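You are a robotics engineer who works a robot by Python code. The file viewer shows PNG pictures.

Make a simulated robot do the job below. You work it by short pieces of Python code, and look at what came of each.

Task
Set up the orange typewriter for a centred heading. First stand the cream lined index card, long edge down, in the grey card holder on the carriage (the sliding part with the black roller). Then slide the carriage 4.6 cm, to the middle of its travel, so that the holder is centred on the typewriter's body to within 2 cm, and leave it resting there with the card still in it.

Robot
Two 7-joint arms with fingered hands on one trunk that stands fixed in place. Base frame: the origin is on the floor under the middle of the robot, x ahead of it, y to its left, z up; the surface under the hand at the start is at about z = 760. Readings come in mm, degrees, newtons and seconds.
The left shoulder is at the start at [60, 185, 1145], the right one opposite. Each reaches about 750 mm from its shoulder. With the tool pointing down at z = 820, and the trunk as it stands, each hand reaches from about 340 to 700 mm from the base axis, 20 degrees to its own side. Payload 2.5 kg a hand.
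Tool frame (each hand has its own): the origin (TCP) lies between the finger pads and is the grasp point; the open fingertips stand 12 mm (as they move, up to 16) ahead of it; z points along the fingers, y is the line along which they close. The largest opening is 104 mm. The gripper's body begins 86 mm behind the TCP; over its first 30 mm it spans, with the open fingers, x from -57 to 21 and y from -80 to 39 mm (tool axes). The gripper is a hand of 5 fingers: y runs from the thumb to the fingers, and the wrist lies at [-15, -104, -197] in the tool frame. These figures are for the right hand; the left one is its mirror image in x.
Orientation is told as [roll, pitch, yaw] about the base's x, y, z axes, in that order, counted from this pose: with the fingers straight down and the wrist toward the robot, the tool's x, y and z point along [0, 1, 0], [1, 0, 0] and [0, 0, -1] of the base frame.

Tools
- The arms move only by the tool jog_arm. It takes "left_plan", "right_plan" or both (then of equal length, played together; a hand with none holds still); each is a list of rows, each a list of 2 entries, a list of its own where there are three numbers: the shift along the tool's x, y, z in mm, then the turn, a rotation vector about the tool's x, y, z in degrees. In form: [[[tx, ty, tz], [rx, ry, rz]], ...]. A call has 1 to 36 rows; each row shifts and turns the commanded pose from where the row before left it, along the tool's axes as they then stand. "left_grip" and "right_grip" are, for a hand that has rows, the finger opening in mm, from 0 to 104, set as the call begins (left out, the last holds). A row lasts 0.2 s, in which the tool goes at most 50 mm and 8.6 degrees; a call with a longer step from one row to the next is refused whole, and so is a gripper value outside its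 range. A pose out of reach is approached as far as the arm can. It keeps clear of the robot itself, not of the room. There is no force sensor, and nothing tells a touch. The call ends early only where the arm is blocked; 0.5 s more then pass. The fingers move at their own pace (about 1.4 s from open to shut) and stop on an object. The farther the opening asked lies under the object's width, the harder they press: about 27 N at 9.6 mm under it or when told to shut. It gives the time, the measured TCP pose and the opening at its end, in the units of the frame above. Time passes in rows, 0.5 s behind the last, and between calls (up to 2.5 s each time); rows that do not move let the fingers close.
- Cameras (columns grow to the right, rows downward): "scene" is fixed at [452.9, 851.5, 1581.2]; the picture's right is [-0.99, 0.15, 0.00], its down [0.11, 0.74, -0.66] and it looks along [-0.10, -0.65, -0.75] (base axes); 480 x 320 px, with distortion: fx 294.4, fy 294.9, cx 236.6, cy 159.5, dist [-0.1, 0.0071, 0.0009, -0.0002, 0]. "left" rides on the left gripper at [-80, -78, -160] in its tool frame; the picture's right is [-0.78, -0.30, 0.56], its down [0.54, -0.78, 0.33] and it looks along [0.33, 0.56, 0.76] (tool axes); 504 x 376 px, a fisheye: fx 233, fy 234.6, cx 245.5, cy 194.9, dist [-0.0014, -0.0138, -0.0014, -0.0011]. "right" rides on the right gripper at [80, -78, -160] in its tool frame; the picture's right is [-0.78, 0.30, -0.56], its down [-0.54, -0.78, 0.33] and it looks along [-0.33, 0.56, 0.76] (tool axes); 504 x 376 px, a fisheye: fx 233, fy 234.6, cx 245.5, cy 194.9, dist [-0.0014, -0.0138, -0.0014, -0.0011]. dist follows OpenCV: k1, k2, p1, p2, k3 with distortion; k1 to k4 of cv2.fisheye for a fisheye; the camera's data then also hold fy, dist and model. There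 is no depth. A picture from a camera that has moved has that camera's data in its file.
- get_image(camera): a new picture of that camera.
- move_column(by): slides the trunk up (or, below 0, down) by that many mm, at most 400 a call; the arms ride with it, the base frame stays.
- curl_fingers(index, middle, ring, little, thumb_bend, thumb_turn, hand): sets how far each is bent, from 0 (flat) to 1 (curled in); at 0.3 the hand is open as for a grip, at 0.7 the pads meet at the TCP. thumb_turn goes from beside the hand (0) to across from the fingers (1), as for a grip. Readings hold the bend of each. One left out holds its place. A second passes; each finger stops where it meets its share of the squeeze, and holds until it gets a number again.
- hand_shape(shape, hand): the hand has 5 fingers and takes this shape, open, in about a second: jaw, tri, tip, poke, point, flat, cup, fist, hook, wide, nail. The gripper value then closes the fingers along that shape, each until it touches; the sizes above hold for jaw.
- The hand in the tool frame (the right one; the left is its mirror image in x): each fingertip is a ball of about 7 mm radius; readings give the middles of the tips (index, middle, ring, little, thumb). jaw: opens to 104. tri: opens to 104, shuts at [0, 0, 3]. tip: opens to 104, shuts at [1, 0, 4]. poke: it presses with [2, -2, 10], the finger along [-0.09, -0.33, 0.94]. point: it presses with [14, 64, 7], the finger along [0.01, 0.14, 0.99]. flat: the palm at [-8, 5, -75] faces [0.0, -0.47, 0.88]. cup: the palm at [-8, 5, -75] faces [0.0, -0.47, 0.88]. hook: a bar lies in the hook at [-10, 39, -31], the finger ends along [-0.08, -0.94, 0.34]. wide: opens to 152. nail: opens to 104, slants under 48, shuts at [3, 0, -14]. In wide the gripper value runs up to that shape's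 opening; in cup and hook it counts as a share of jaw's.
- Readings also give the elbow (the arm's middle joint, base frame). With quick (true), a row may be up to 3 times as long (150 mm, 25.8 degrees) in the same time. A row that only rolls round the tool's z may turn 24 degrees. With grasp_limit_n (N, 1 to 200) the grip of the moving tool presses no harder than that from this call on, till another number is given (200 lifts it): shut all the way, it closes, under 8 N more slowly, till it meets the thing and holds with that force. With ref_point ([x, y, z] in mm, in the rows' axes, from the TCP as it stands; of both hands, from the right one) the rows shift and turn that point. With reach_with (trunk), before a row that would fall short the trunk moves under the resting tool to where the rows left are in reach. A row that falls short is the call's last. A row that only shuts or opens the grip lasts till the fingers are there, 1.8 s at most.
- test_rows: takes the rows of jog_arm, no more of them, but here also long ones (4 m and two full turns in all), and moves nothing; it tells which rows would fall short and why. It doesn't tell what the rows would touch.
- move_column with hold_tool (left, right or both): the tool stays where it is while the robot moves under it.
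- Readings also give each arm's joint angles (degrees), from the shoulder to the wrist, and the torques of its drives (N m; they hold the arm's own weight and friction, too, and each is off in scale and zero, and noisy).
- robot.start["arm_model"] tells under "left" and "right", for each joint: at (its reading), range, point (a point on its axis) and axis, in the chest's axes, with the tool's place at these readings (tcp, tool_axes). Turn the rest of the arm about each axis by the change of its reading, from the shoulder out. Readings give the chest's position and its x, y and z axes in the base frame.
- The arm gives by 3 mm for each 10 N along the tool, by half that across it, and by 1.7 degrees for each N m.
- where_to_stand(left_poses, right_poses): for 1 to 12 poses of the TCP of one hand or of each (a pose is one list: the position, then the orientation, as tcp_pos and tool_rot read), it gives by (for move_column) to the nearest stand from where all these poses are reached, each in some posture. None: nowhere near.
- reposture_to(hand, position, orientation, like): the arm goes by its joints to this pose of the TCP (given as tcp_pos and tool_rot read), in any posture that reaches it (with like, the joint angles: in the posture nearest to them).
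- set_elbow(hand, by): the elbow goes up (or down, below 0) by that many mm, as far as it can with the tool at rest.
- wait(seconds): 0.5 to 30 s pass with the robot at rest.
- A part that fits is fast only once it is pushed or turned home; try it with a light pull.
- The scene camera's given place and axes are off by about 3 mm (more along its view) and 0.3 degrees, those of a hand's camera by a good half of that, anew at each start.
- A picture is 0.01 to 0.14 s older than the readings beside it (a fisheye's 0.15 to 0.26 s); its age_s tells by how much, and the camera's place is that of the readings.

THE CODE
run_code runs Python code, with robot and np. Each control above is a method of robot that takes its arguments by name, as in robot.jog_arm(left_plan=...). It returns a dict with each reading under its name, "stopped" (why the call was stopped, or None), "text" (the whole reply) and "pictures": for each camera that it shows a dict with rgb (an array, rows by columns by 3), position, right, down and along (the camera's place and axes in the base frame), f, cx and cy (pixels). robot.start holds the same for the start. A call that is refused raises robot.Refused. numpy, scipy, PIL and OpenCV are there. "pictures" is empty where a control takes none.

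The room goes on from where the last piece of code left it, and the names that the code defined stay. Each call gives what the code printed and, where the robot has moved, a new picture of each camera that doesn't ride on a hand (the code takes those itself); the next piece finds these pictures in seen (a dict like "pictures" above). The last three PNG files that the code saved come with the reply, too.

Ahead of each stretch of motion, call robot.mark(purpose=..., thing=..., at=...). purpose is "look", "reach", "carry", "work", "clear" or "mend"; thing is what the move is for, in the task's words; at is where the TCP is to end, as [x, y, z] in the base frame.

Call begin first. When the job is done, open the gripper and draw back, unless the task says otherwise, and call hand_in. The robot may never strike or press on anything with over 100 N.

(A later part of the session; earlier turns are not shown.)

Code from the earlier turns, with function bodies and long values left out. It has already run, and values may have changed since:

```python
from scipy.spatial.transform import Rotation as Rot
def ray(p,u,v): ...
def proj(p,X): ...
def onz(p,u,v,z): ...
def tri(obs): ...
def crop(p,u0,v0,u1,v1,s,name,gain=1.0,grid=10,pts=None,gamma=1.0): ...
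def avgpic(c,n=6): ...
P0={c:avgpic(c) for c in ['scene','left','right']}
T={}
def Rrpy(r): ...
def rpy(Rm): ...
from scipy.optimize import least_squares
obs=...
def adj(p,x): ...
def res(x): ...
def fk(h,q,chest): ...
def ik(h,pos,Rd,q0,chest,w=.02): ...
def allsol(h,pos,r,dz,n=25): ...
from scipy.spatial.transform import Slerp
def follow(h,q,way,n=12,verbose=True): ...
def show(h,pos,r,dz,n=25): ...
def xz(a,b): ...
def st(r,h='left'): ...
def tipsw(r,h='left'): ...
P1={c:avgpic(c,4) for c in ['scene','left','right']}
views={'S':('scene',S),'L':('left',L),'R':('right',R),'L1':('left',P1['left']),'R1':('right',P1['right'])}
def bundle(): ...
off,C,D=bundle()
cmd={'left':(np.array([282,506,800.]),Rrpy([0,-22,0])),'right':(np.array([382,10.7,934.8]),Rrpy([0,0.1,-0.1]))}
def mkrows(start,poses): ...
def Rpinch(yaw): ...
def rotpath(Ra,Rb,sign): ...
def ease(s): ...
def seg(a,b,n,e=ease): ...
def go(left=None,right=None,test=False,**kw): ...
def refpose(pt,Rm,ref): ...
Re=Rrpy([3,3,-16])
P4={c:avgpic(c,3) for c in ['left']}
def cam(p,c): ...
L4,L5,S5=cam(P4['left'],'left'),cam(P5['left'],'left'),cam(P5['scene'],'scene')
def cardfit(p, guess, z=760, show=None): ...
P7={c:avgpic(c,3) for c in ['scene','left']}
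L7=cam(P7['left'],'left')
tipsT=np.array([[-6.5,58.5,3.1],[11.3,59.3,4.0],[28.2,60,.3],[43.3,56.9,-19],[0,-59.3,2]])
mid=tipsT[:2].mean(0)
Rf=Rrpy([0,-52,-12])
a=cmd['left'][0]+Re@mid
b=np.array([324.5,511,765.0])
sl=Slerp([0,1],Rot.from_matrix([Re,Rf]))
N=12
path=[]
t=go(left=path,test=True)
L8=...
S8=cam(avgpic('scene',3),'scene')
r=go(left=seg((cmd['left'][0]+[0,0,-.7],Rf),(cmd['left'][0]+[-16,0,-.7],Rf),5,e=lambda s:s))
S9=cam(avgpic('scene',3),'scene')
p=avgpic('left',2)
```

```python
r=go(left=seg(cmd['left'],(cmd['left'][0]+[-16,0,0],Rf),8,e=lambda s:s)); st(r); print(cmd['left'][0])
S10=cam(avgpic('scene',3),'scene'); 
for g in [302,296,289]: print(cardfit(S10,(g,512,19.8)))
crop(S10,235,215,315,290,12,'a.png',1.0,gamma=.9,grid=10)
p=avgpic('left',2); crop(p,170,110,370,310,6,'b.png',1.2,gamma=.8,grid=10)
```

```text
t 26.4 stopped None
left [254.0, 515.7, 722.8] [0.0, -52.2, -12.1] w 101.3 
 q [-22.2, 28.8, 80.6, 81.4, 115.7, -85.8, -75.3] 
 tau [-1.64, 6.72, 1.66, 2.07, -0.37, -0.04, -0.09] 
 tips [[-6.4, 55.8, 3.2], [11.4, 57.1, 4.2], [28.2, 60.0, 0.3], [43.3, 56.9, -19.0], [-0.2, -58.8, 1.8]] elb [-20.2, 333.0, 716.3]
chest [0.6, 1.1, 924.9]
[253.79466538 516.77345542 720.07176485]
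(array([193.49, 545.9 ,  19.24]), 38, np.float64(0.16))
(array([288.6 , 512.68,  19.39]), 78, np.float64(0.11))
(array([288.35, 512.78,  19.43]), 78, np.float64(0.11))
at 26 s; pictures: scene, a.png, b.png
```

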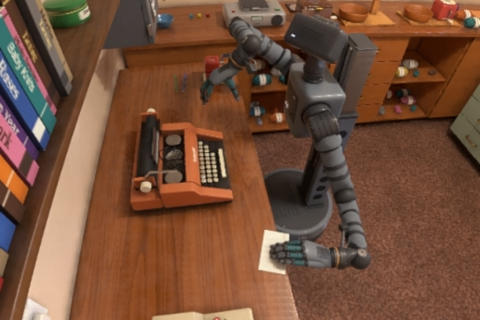

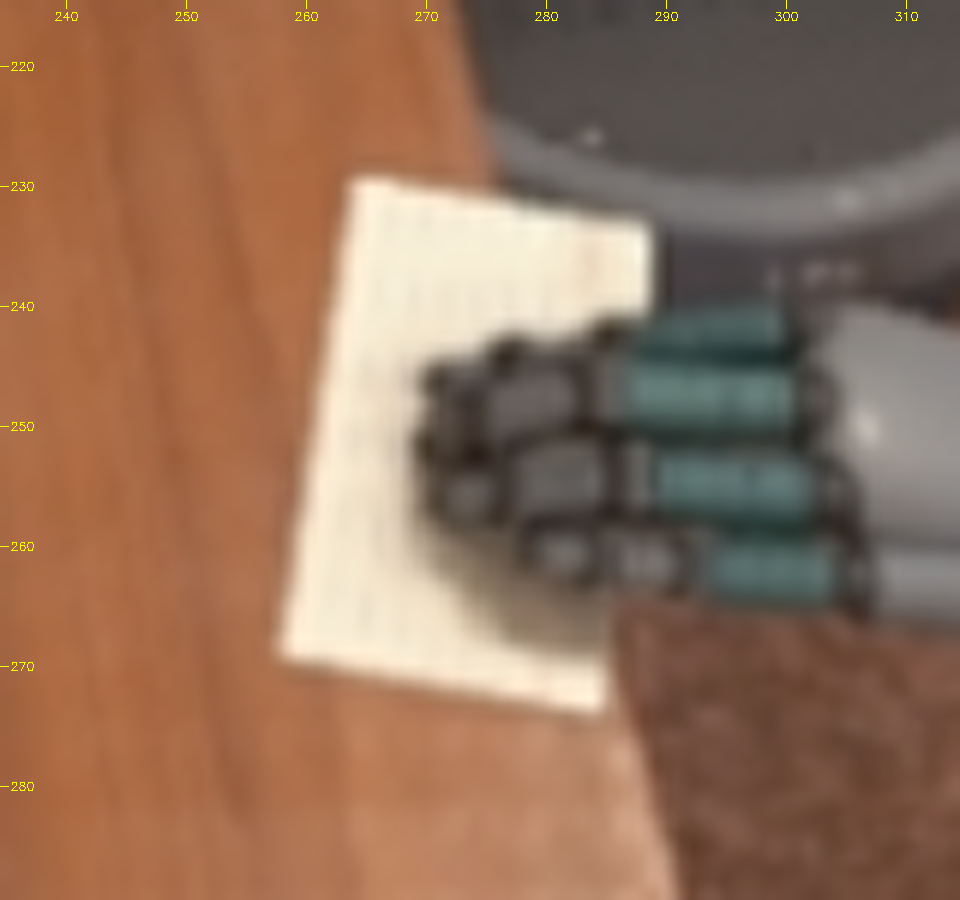

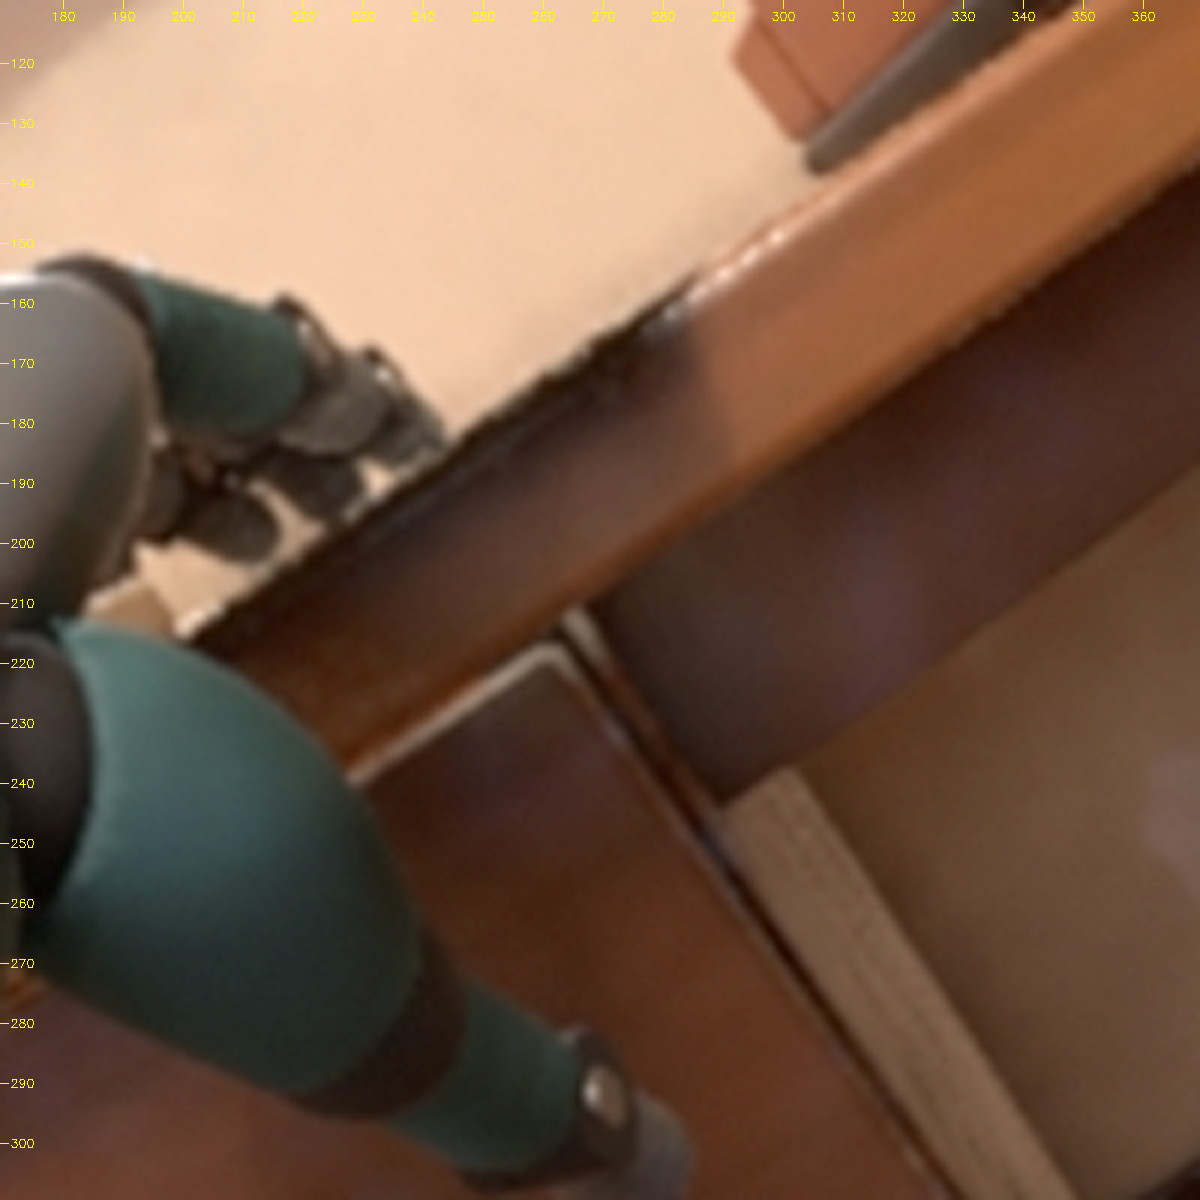

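```python
Sa=cam(P0['scene'],'scene')
print('edge S',[onz(Sa,u,v,758).round(1) for u,v in [(272.5,215),(277,232),(281.5,250),(286.5,270),(291.3,289)]])
print('edge L4',[onz(L4,u,v,756).round(1) for u,v in [(300,301),(330,273),(360,240)]], [onz(L4,u,v,733).round(1) for u,v in [(300,301),(330,273),(360,240)]])
r=go(left=seg(cmd['left'],(cmd['left'][0]+[-11,0,0],Rf),6,e=lambda s:s)); st(r); print(cmd['left'][0])
S11=cam(avgpic('scene',3),'scene'); 
for g in [280,277]: print(cardfit(S11,(g,512,19.4)))
crop(S11,235,215,315,290,12,'a.png',1.0,gamma=.9,grid=10)
```

```text
edge S [array([265.8, 393.8, 758. ]), array([265.3, 454.3, 758. ]), array([265.6, 513.5, 758. ]), array([265.7, 574.4, 758. ]), array([265.7, 628.1, 758. ])]
edge L4 [array([258.4, 529.3, 756. ]), array([258.7, 496.2, 756. ]), array([259.8, 462.8, 756. ])] [array([262.2, 538.7, 733. ]), array([262.5, 501.2, 733. ]), array([263.8, 463.5, 733. ])]
t 27.9 stopped None
left [241.5, 515.4, 724.6] [-0.1, -52.5, -12.0] w 100.6 
 q [-23.1, 28.4, 82.2, 81.1, 116.5, -87.2, -75.5] 
 tau [-2.61, 6.4, 1.3, 1.8, -0.61, -0.18, -0.2] 
 tips [[-5.6, 56.4, 4.5], [11.0, 58.1, 2.7], [28.2, 60.0, 0.3], [43.3, 56.9, -19.0], [1.0, -59.7, 2.6]] elb [-25.4, 329.6, 715.8]
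chest [0.5, 1.0, 924.9]
[242.79466538 516.77345542 720.07176485]
(array([277.55, 512.5 ,  20.13]), 73, np.float64(0.17))
(array([277.57, 512.51,  20.14]), 73, np.float64(0.17))
at 28 s; pictures: scene, a.png
```

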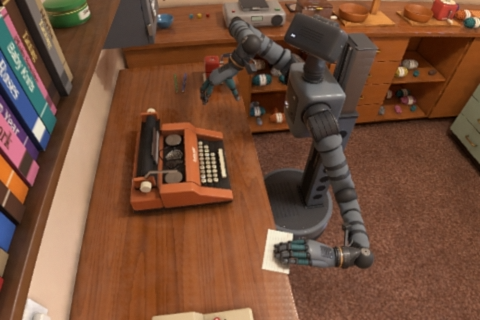

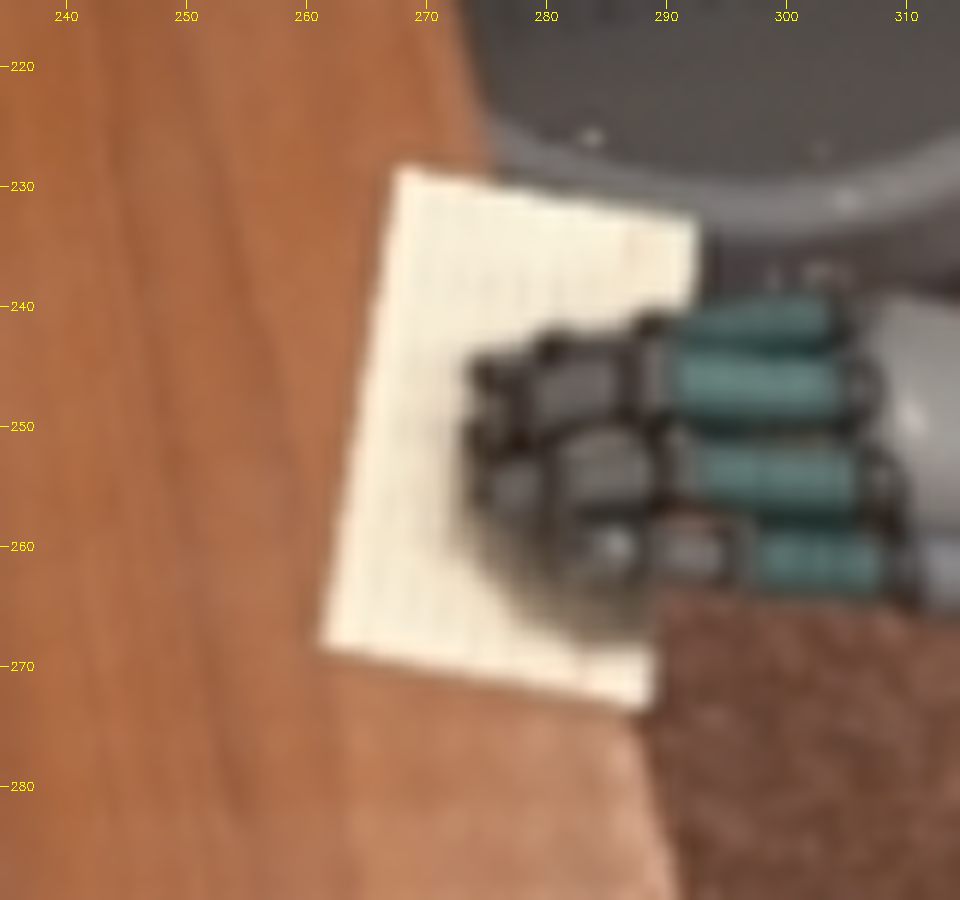

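```python
from scipy.interpolate import CubicSpline, PchipInterpolator
def cardaxes(an):
    a=np.array([np.sin(np.radians(an)),np.cos(np.radians(an)),0]); return a,np.array([a[1],-a[0],0])
cc=np.array([277.5,512.3,760]); an=20.1; a_,n_=cardaxes(an)
pin=cc-32*a_-28.6*n_; print(pin)
Rp=Rpinch(-an)
f,ang,ax=rotpath(Rf,Rp,-1); print(ang,ax)
p0=cmd['left'][0]; pre=pin-42*n_+[0,0,.3]
kn=PchipInterpolator([0,3,6,11,18,24,28],[p0,p0+[0,0,13],p0+[-22,0,30],[178,517,762],[172,515,764],[186,510,761],pre])
def trap(s,a=.15):
    v=1/(1-a); return v*s*s/(2*a) if s<a else (1-v*(1-s)**2/(2*a) if s>1-a else v*(s-a/2))
path=[(kn(i),f(trap(np.clip((i-4)/24,0,1)))) for i in range(1,29)]
def clear(p,Rm,pts):
    W=p+pts@Rm.T; d=W-cc; dc=np.linalg.norm(np.stack([np.maximum(abs(d@a_)-64,0),np.maximum(abs(d@n_)-38.5,0),d[:,2]],1),axis=1)
    dd=np.hypot(np.maximum(263-W[:,0],0),np.maximum(W[:,2]-760,0)); return dc.min().round(),dd.min().round()
body=np.r_[tipsT,[[-6,62,-25],[28,62,-25],[45,55,-45],[0,-58,-25]]]
print([clear(p,Rm,body) for p,Rm in path])
print(max(np.linalg.norm(x[1]) for x in mkrows(cmd['left'],path)))
print(go(left=path+[(pin,Rp),(pin+[0,0,30],Rp)],test=True))
```

```text
[239.64479416 492.0776512  760.        ]
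177.36486119852935 [ 0.06679679 -0.32484103 -0.94340685]
[(np.float64(8.0), np.float64(8.0)), (np.float64(13.0), np.float64(13.0)), (np.float64(17.0), np.float64(17.0)), (np.float64(23.0), np.float64(23.0)), (np.float64(29.0), np.float64(29.0)), (np.float64(33.0), np.float64(33.0)), (np.float64(34.0), np.float64(35.0)), (np.float64(32.0), np.float64(37.0)), (np.float64(33.0), np.float64(40.0)), (np.float64(36.0), np.float64(45.0)), (np.float64(37.0), np.float64(48.0)), (np.float64(37.0), np.float64(48.0)), (np.float64(39.0), np.float64(49.0)), (np.float64(39.0), np.float64(51.0)), (np.float64(40.0), np.float64(52.0)), (np.float64(42.0), np.float64(54.0)), (np.float64(46.0), np.float64(57.0)), (np.float64(50.0), np.float64(60.0)), (np.float64(54.0), np.float64(62.0)), (np.float64(58.0), np.float64(64.0)), (np.float64(61.0), np.float64(64.0)), (np.float64(64.0), np.float64(65.0)), (np.float64(66.0), np.float64(65.0)), (np.float64(68.0), np.float64(65.0)), (np.float64(69.0), np.float64(65.0)), (np.float64(68.0), np.float64(64.0)), (np.float64(67.0), np.float64(61.0)), (np.float64(65.0), np.float64(58.0))]
8.694355941104444
every row is in reach
left fingertips at the last pose, as now bent (base frame): [[245.0, 496.0, 734.0], [239.0, 481.0, 732.0], [230.0, 466.0, 730.0], [207.0, 458.0, 733.0], [242.0, 491.0, 850.0]]
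at 28 s; pictures: scene
```

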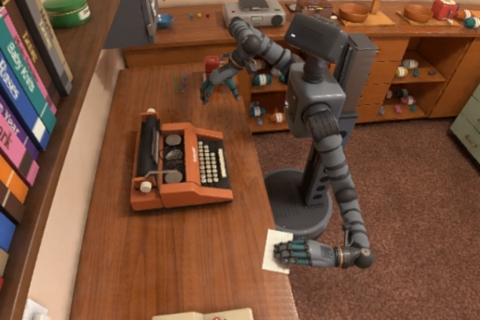

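```python
kn=PchipInterpolator([0,3,6,11,18,24,29],[p0,p0+[0,0,13],p0+[-22,0,30],[182,517,762],[180,514,763],[188,510,761],pre])
path=[(kn(i),f(trap(np.clip((i-4)/25,0,1)))) for i in range(1,30)]
print(min(clear(p,Rm,body)[0] for p,Rm in path[5:]))
robot.mark(purpose='reach',thing='index card',at=[float(x) for x in pin])
r=go(left=path); st(r); print(cmd['left'][0],rpy(Rp)); print(Rrpy(r['left_tool_rot']).round(3),Rp.round(3))
S12=cam(avgpic('scene',3),'scene'); L12=cam(avgpic('left',3),'left')
print(cardfit(S12,(278,512,20)),cardfit(L12,(278,512,20)))
crop(S12,235,200,355,300,9,'a.png',1.0,gamma=.9,grid=10)
crop(L12,100,80,400,376,4,'b.png',1.1,gamma=.85,grid=20)
```

```text
33.0
t 34.2 stopped None
left [199.2, 504.9, 760.4] [46.1, 89.7, -154.1] w 102.3 
 q [-52.6, 32.0, 86.9, 96.1, 110.0, -91.5, 113.5] 
 tau [-2.2, 5.73, 3.62, 1.92, 0.73, 0.43, -0.09] 
 tips [[-6.0, 54.0, 4.3], [11.9, 59.3, 3.1], [28.2, 60.0, 0.3], [43.3, 56.9, -19.0], [1.0, -59.7, 2.6]] elb [-111.5, 345.7, 791.1]
chest [0.4, 1.8, 925.2]
solution.py:74: UserWarning: Gimbal lock detected. Setting third angle to zero since it is not possible to uniquely determine all angles.
[200.20283558 506.51135837 760.3       ] [-159.9   90.     0. ]
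[[-0.345 -0.005  0.938]
 [-0.938 -0.002 -0.345]
 [ 0.004 -1.    -0.004]] [[-0.344  0.     0.939]
 [-0.939  0.    -0.344]
 [ 0.    -1.     0.   ]]
numpy/_core/fromnumeric.py:3860: RuntimeWarning: Mean of empty slice.
  return _methods._mean(a, axis=axis, dtype=dtype,
numpy/_core/_methods.py:144: RuntimeWarning: invalid value encountered in scalar divide
  ret = ret.dtype.type(ret / rcount)
(array([270.38, 513.29,  20.25]), 94, np.float64(0.14)) (array([385.71, 467.54,  20.65]), 0, np.float64(nan))
at 34 s; pictures: scene, a.png, b.png
```

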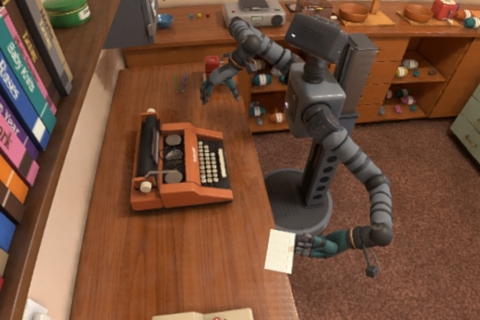

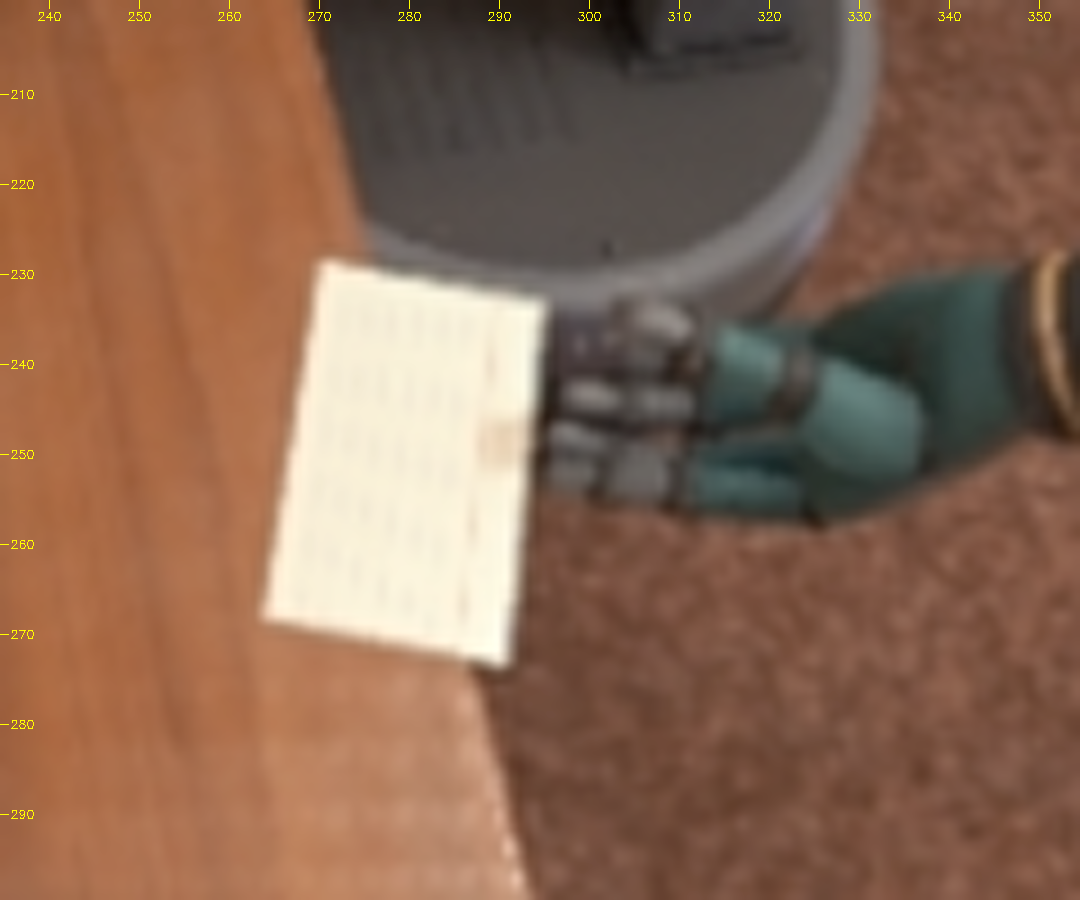

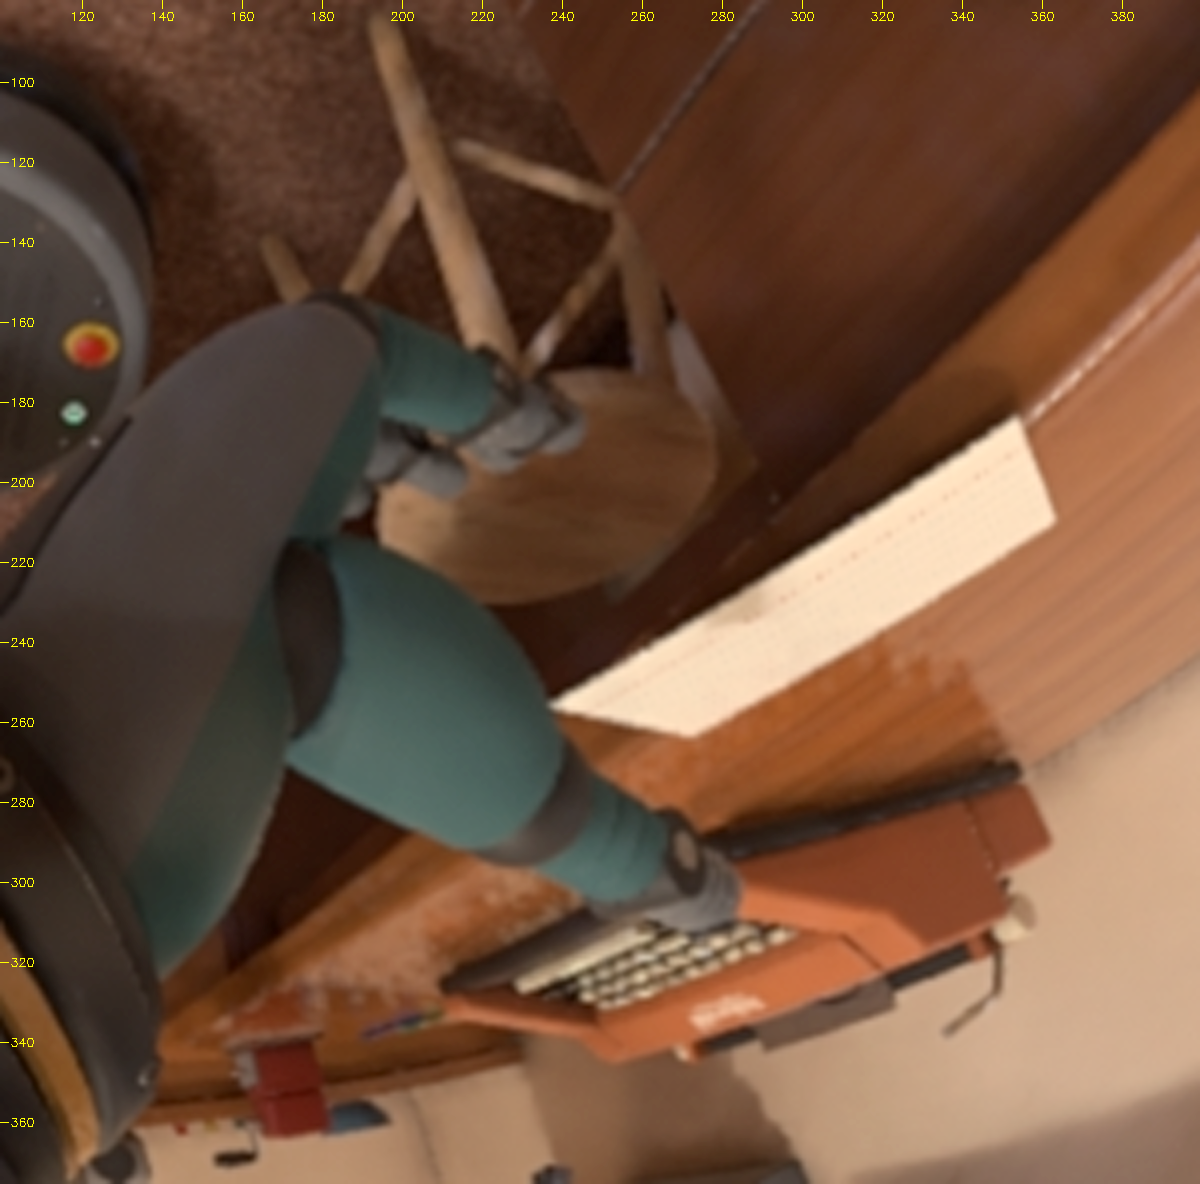

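```python
crop(L12,225,170,375,275,9,'a.png',1.0,gamma=1,grid=10)
def corners(c,an,z=None):
    a,n=cardaxes(an); c=np.array(c,float); return np.array([c-63.7*a+38.3*n,c-63.7*a-38.3*n,c+63.7*a-38.3*n,c+63.7*a+38.3*n])
uvL=np.array([(272.5,263.8),(235.5,255.8),(353.8,182.6),(363.2,209.5)])
def ff(x): return (proj(L12,corners(x[:3],x[3]))-uvL).ravel()
s=least_squares(ff,[270,513,760,20]); print(s.x.round(2),s.fun.round(2))
for k,uv in enumerate(uvL): print(onz(L12,*uv,760).round(1), corners([270.4,513.3,760],20.25)[k].round(1))
# where the known tip centres project in the hand camera
print(proj(L12,tipsw(r)).round(1))
crop(L12,190,150,300,325,7,'b.png',1.2,gamma=.8,grid=10,pts=proj(L12,tipsw(r)))
```

```text
[265.45 513.01 759.27  20.28] [-0.39 -0.43 -0.09 -0.25 -0.15  0.51  0.73 -0.04]
[279.4 440.3 760. ] [284.3 440.3 760. ]
[206.7 467.5 760. ] [212.4 466.8 760. ]
[249.5 587.  760. ] [256.5 586.3 760. ]
[319.6 559.9 760. ] [328.4 559.8 760. ]
[[240.9 185.3]
 [224.9 190.8]
 [211.2 198. ]
 [188.  202.3]
 [276.  304.4]]
at 34 s; pictures: a.png, b.png
```

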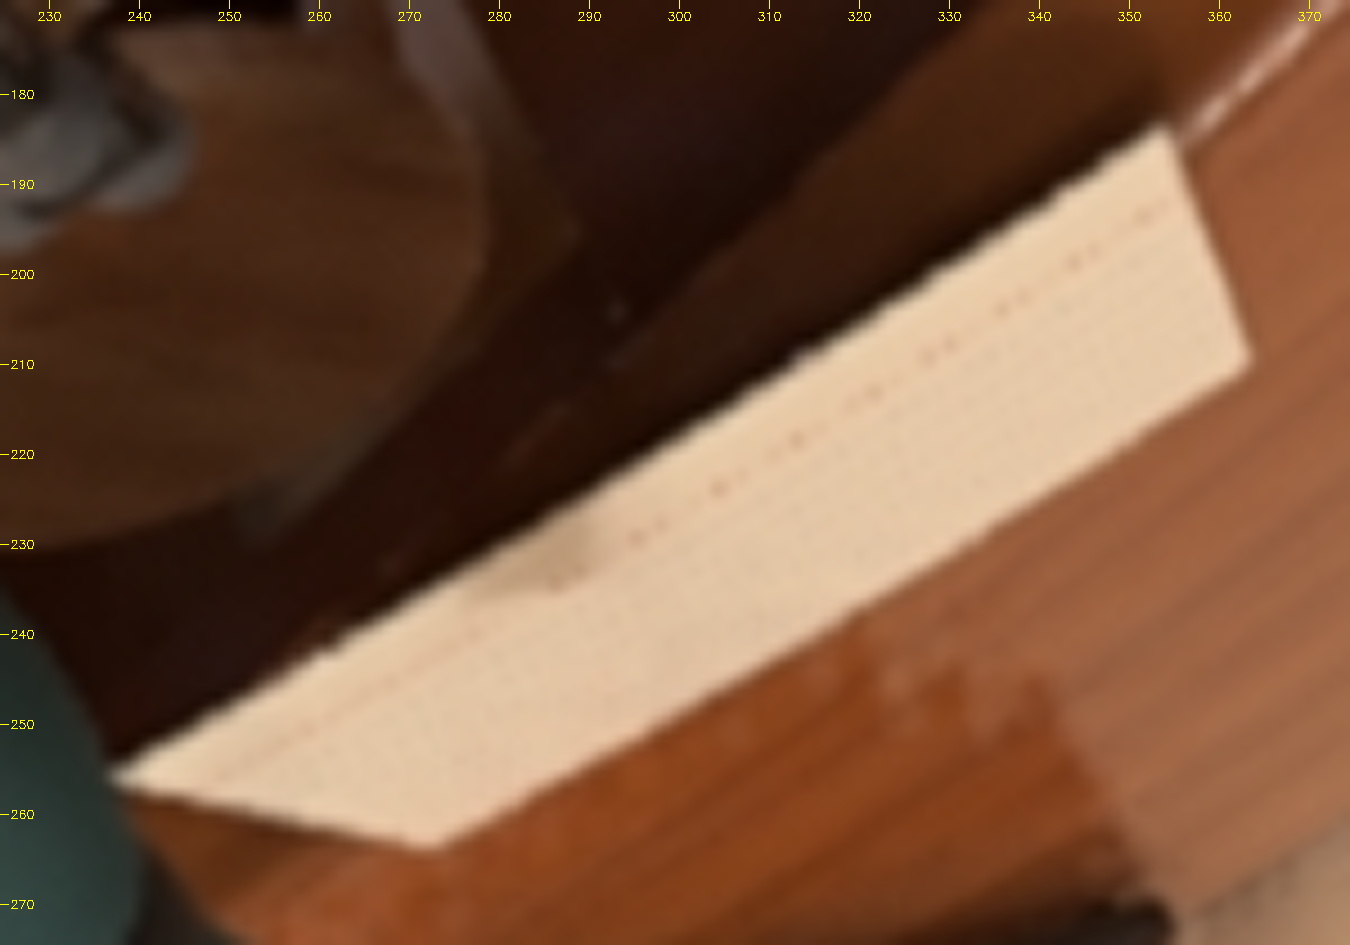

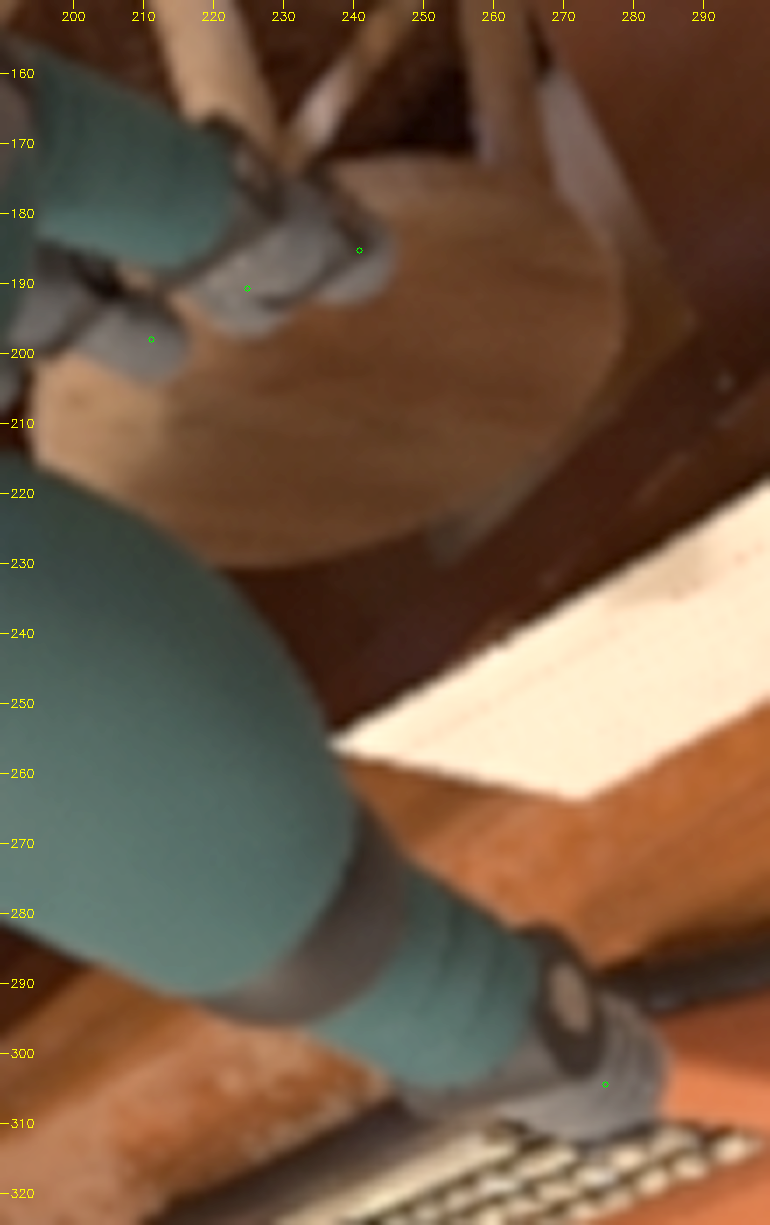

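```python
for z in [760,759,757]: print(z,[onz(L12,u,v,z).round(1) for u,v in [(357,185),(372,170.5),(398,141)]])
crop(S12,270,220,330,270,20,'a.png',1.5,gamma=.8,grid=10,pts=proj(S12,tipsw(r)))
# typewriter points seen in this view
kp=np.array([T['levertip'],T['knobL'],T['backTL'],T['backTR'],D['kZ'],D['kM'],D['kQ']])
crop(L12,200,265,380,360,8,'b.png',1.3,gamma=.8,grid=10,pts=proj(L12,kp))
def ff2(x):
    a,n=cardaxes(x[3]); c=x[:3]; Cn=np.array([c-x[4]*a+.6*x[4]*n,c-x[4]*a-.6*x[4]*n,c+x[4]*a-.6*x[4]*n,c+x[4]*a+.6*x[4]*n])
    return np.r_[(proj(L12,Cn)-uvL).ravel(),(x[0]-270.4)]
s=least_squares(ff2,[270,513,760,20,63.7]); print(s.x.round(2),s.fun.round(2))
```

```text
760 [array([257.5, 586. , 760. ]), array([256.5, 604.4, 760. ]), array([250.9, 637.4, 760. ])]
759 [array([259.8, 585.4, 759. ]), array([258.8, 604. , 759. ]), array([253.1, 637.4, 759. ])]
757 [array([264.3, 584.2, 757. ]), array([263.3, 603.2, 757. ]), array([257.5, 637.5, 757. ])]
[270.4  509.82 757.15  20.27  65.38] [-0.42 -0.43 -0.07 -0.23 -0.15  0.52  0.74 -0.08  0.  ]
at 34 s; pictures: a.png, b.png
```

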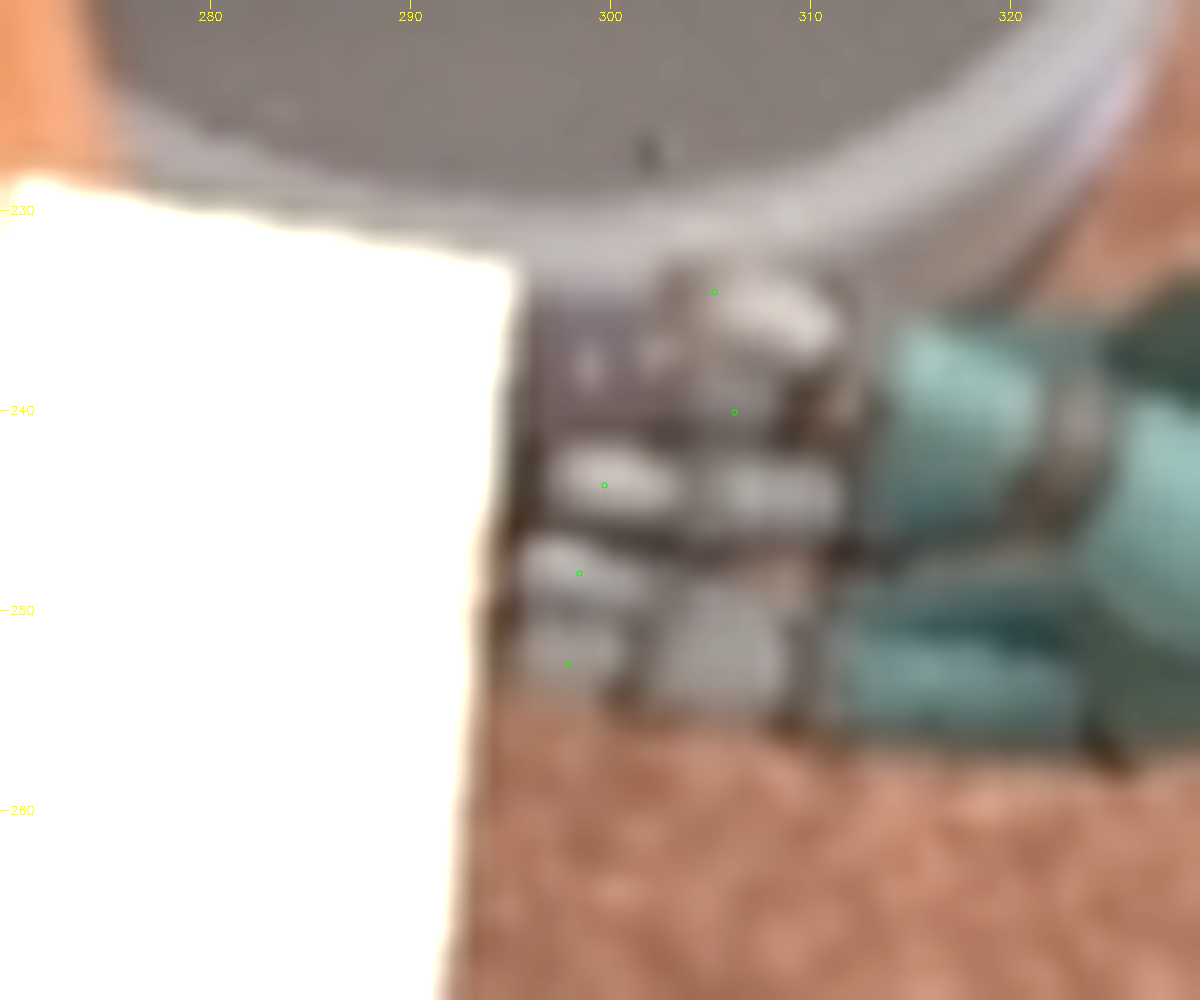

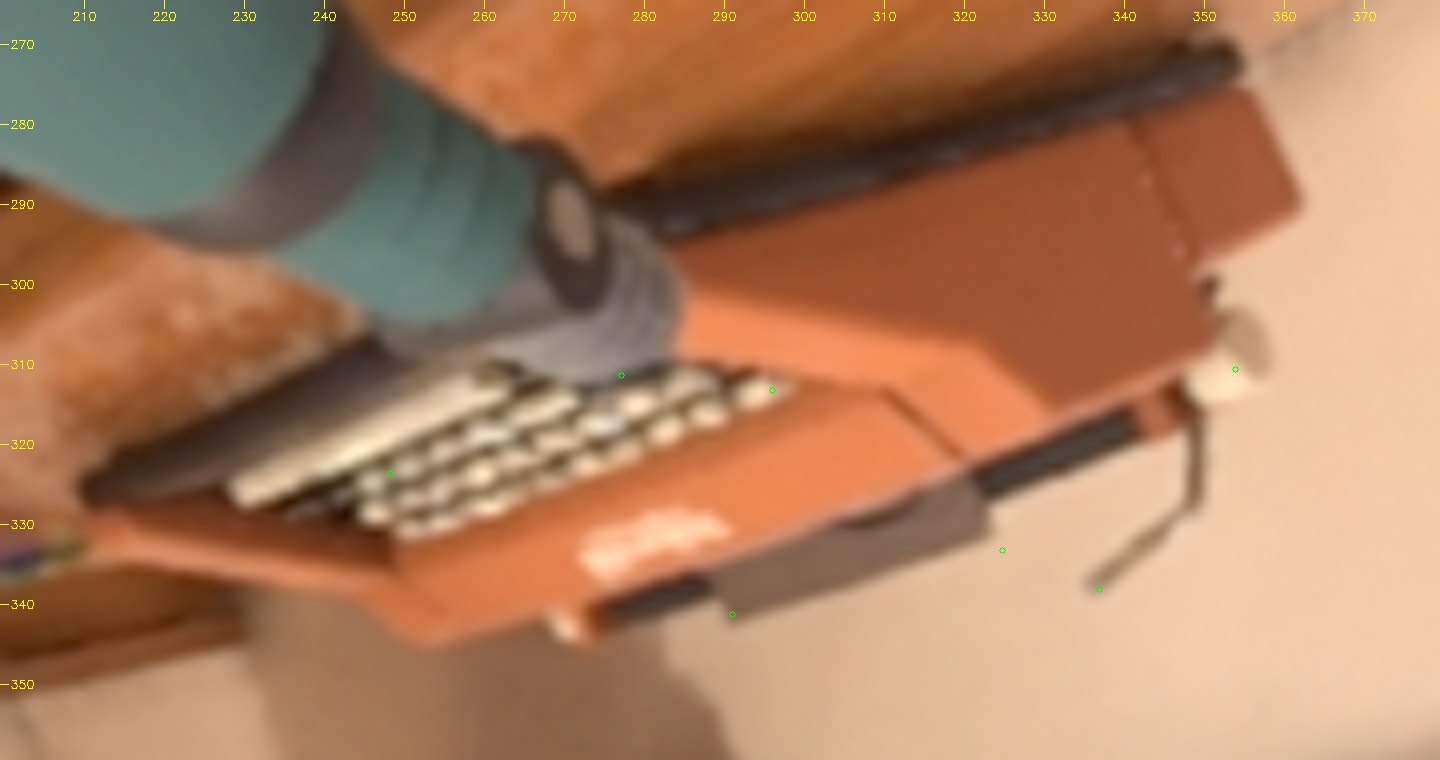

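```python
def unadj(p,c):
    x=off[c]; B2=np.stack([p['right'],p['down'],p['along']],1); B=B2@Rot.from_rotvec(np.radians(x[3:6])).as_matrix().T
    q=dict(p); q['position']=p['position']-B@x[:3]; q['right'],q['down'],q['along']=B.T; return q
L12raw=unadj(L12,'left'); S12raw=unadj(S12,'scene')
views['L4']=('left',P4['left']); views['L12']=('left',L12raw)
obs['cFR']['L4']=(315.3,154.3); obs['cNR']['L4']=(352,237.8); obs['cFL']['L4']=(208.8,216.5)
# remove the bloom bias of scene corners by using the edge fit
sc0=proj(Sa,corners([325.84,510.02,760],22.73)); sc1=proj(S12,corners([270.38,513.29,760],20.25))
for k,n in enumerate(['cFR','cNR','cNL','cFL']):
    obs[n]['S']=tuple(sc0[k]); obs['d'+n[1:]]={'S':tuple(sc1[k]),'L12':tuple(uvL[k])}
obs['kQ']['L12']=(295.2,312.6); obs['kM']['L12']=(246.0,324.3); obs['kP']['L12']=(251.2,330.5)
obs['backTL']={'S':(151.6,154),'L':(327.7,89.5),'R':(143.3,117),'L12':(323.3,331.3),'R1':(179,38)}
obs['backTR']={'L':(369.5,63.5),'R':(193,152.5),'L12':(291,342.6),'R1':(250,87.5)}
del obs['kM']['L12'], obs['kP']['L12']
def bundle(extra=None):
    names=list(obs); vn=list(views); ci={'scene':0,'left':1,'right':2}
    X0=np.array([tri([(views[c][1],*uv) for c,uv in obs[n].items()])[0] for n in names])
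    nv=len(vn)
    def cs(x): return {v:adj(views[v][1],x[6*ci[views[v][0]]:6*ci[views[v][0]]+6]+x[18+6*i:24+6*i]) for i,v in enumerate(vn)}
    def res(x):
        C=cs(x); X=x[18+6*nv:].reshape(-1,3); r=[]
        for n,Xi in zip(names,X):
            for c,uv in obs[n].items(): r+=list((proj(C[c],Xi)[0]-uv)/(.25 if n[0]=='k' else .35 if n[0] in 'cds' else .7))
        r+=list(x[:6]/[2.5,2.5,4,.25,.25,.25])+list(x[6:12]/[1.7,1.7,2.3,.2,.2,.2])+list(x[12:18]/[1.7,1.7,2.3,.2,.2,.2])
        r+=list(x[18:18+6*nv]/np.tile([.6,.6,.6,.12,.12,.12],nv))
        D=dict(zip(names,X))
        for a,b in [('cFR','cNR'),('cNR','cNL'),('cNL','cFL'),('spoolL','spoolR'),('kQ','kP'),('kZ','kM'),('dFR','cFR'),('dNR','cFR'),('dNL','cFR'),('dFL','cFR')]: r.append((D[a][2]-D[b][2])/.2)
        if extra: r+=extra(C,D,x)
        return np.array(r)
    s=least_squares(res,np.r_[np.zeros(18+6*nv),X0.ravel()],loss='soft_l1',f_scale=2)
    print(s.cost,s.x[:18].reshape(3,6).round(2)); print(dict(zip(vn,s.x[18:18+6*nv].reshape(-1,6).round(1).tolist())))
    D=dict(zip(names,s.x[18+6*nv:].reshape(-1,3)))
    for n in names: print(n,D[n].round(1))
    return {c:s.x[6*i:6*i+6] for c,i in ci.items()},cs(s.x),D
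nomL=np.array([[-6,59,3],[11,59,4],[28,60,0.]]); nomR=nomL*[-1,1,1]
W_L=np.array(robot.start['left_tcp_pos'])+nomL@Rrpy(robot.start['left_tool_rot']).T
W_R=np.array(robot.start['right_tcp_pos'])+nomR@Rrpy(robot.start['right_tool_rot']).T
print(proj(P0['left'],W_L).round(1),proj(P0['right'],W_R).round(1))
crop(P0['left'],195,160,255,215,18,'a.png',2.2,gamma=.8,grid=5,pts=proj(P0['left'],W_L))
crop(P1['right'],240,160,300,215,18,'b.png',2,gamma=.8,grid=5,pts=proj(P0['right'],W_R))
off_old=off
off2,C,D=bundle()
```

```text
[[237.1 181.5]
 [224.7 191.4]
 [209.6 198.4]] [[253.3 182.4]
 [265.8 192.3]
 [280.8 199.3]]
18.316797629949033 [[ 0.25  0.81  1.35 -0.27  0.08 -0.43]
 [ 1.53  0.28 -0.7  -0.05  0.06  0.16]
 [ 1.19 -0.4  -1.31  0.01 -0.02  0.08]]
{'S': [0.0, 0.0, 0.0, -0.1, 0.0, -0.1], 'L': [-0.1, -0.1, 0.1, 0.0, -0.0, -0.0], 'R': [0.0, 0.0, 0.0, -0.0, -0.0, -0.0], 'L1': [0.0, 0.3, 0.2, -0.0, 0.1, 0.0], 'R1': [0.1, -0.1, -0.1, 0.0, 0.0, 0.0], 'L4': [0.1, -0.1, -0.5, -0.0, -0.0, -0.1], 'L12': [0.1, -0.1, 0.1, 0.0, -0.0, 0.1]}
kQ [472.  268.6 816.2]
kP [472.1  97.1 816.2]
kA [452.1 262.8 807.3]
kL [452.3 110.  807.1]
kZ [432.  256.  798.5]
kM [432.4 142.3 798.5]
spoolL [564.6 262.7 841.9]
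spoolR [564.6  92.8 841.9]
cFR [335.2 434.6 759.1]
cNR [263.9 464.8 759.1]
cNL [312.8 583.  759.1]
cFL [385.3 553.2 759.1]
dFR [282.7 438.1 759.2]
dNR [209.8 464.8 759.1]
dNL [254.  586.3 759.1]
dFL [326.1 558.5 759.1]
backTL [625.5 203.3 895. ]
backTR [624.9  62.8 895.6]
at 34 s; pictures: a.png, b.png
```

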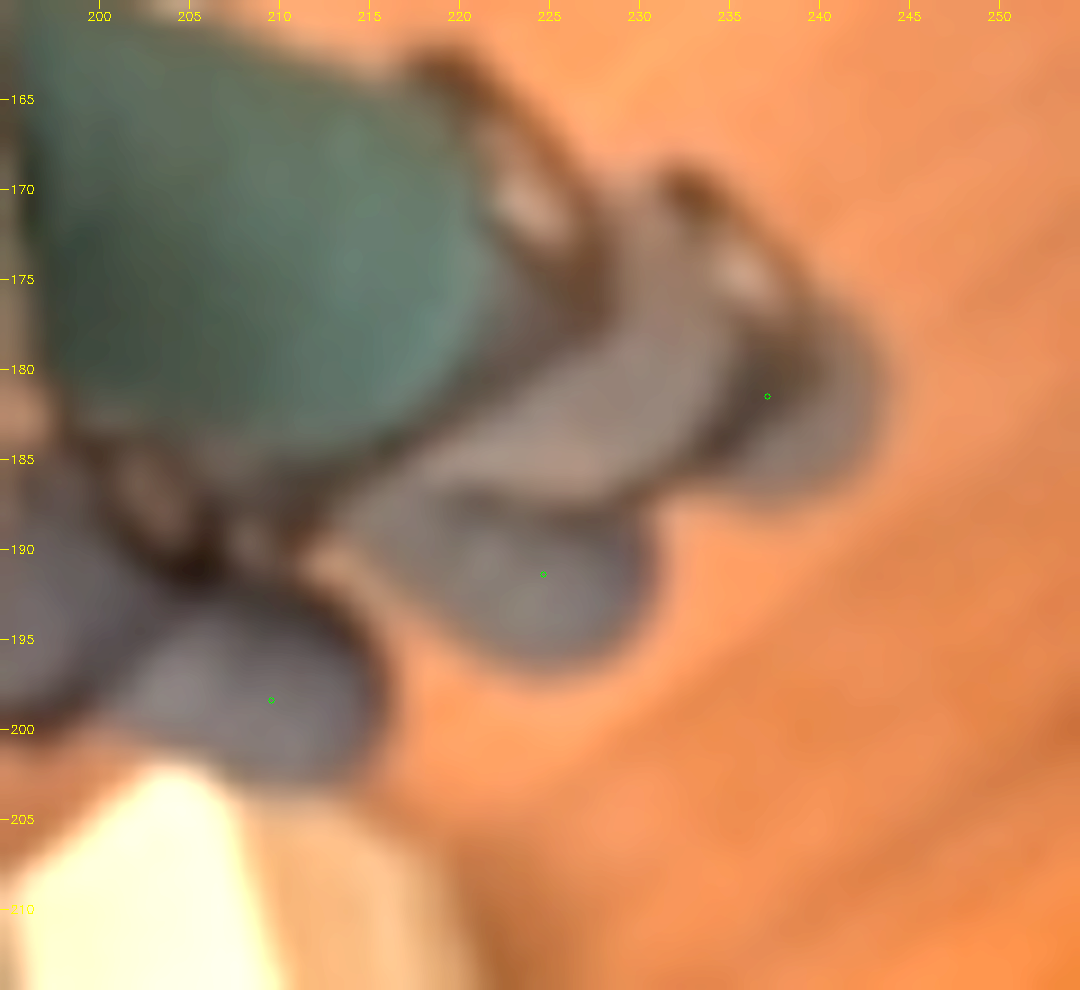

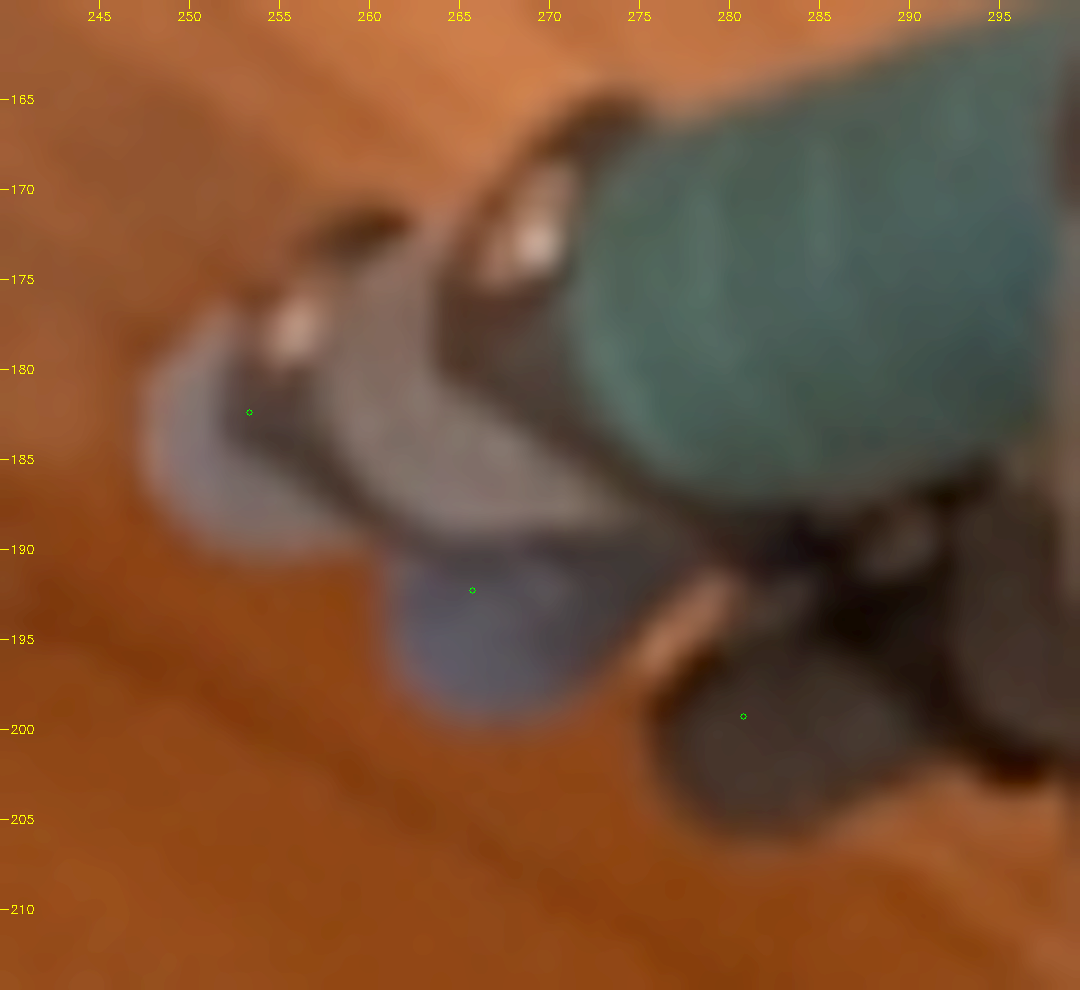

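```python
def extra(C,D,x):
    Lx=adj(P0['left'],x[6:12]); Rx=adj(P0['right'],x[12:18])
    return list(((proj(Lx,W_L)-[(237.2,181.4),(224.7,191),(210,197.6)])/.6).ravel())+list(((proj(Rx,W_R)-[(254.2,183.7),(267.3,193.5),(282,200)])/.6).ravel())
off,C,D=bundle(extra)
cc=np.mean([D['d'+k] for k in ['FR','NR','NL','FL']],0); an=20.25; a_,n_=cardaxes(an); Rp=Rpinch(-an)
pin=cc-22*a_-(38.3-9.5)*n_; pin[2]=760.0; print(cc,pin)
bias=np.array([.6,1.2,0])
robot.mark(purpose='reach',thing='index card',at=[float(x) for x in pin])
r=go(left=seg(cmd['left'],(pin+bias,Rp),7),left_grip=26); st(r); print(tipsw(r).round(1))
L13raw=avgpic('left',3); L13=cam(L13raw,'left'); S13=cam(avgpic('scene',3),'scene')
crop(L13,180,130,380,300,7,'a.png',1.0,gamma=.9,grid=10,pts=proj(L13,corners(cc,an)))
crop(S13,255,215,335,285,14,'b.png',1.0,gamma=.9,grid=10,pts=proj(S13,tipsw(r)))
```

```text
24.685411976262905 [[ 0.43  0.69  1.1  -0.29  0.12 -0.47]
 [ 0.28  0.42 -1.51 -0.07  0.02  0.16]
 [-0.78 -0.78 -1.59  0.06 -0.08  0.1 ]]
{'S': [0.0, 0.0, 0.0, -0.1, 0.0, -0.1], 'L': [0.2, -0.0, 0.5, 0.0, 0.0, 0.0], 'R': [0.1, 0.1, 0.0, -0.0, 0.0, -0.0], 'L1': [0.1, 0.3, 0.2, -0.0, 0.1, 0.0], 'R1': [0.4, -0.1, -0.2, 0.0, 0.0, 0.0], 'L4': [0.4, 0.2, -0.6, -0.1, 0.0, -0.0], 'L12': [0.7, 0.0, -0.1, -0.0, 0.1, 0.1]}
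kQ [471.  269.8 817.4]
kP [471.1  98.9 817.5]
kA [451.2 264.1 808.5]
kL [451.3 111.8 808.5]
kZ [431.1 257.3 799.8]
kM [431.5 143.9 799.8]
spoolL [563.5 264.  842.9]
spoolR [563.4  94.7 842.9]
cFR [334.6 435.6 760.1]
cNR [263.3 465.8 760.1]
cNL [311.9 583.9 760.1]
cFL [384.6 554.1 760.2]
dFR [281.7 438.7 760.2]
dNR [208.8 465.3 760.1]
dNL [252.7 586.6 760. ]
dFL [325. 559. 760.]
backTL [624.1 204.8 895.9]
backTR [623.2  64.8 896.6]
[267.06669882 512.41510801 760.0603037 ] [232.43221309 501.74306987 760.        ]
t 36.1 stopped None
left [233.1, 501.9, 758.8] [28.7, 89.8, -171.4] w 25.9 
 q [-50.4, 34.8, 82.9, 98.2, 108.1, -87.4, 117.3] 
 tau [-2.04, 5.26, 4.04, 2.06, 0.83, 0.39, -0.05] 
 tips [[-6.5, 17.8, 4.2], [10.5, 19.0, 3.1], [27.0, 21.1, -0.2], [42.4, 22.6, -12.0], [0.0, -18.5, 1.8]] elb [-98.3, 354.2, 790.4]
chest [0.5, 1.8, 925.2]
[[239.2 506.6 741. ]
 [232.3 491.  739.8]
 [223.6 476.6 737.7]
 [207.2 466.2 736.3]
 [234.9 501.3 777.3]]
at 36 s; pictures: scene, a.png, b.png
```

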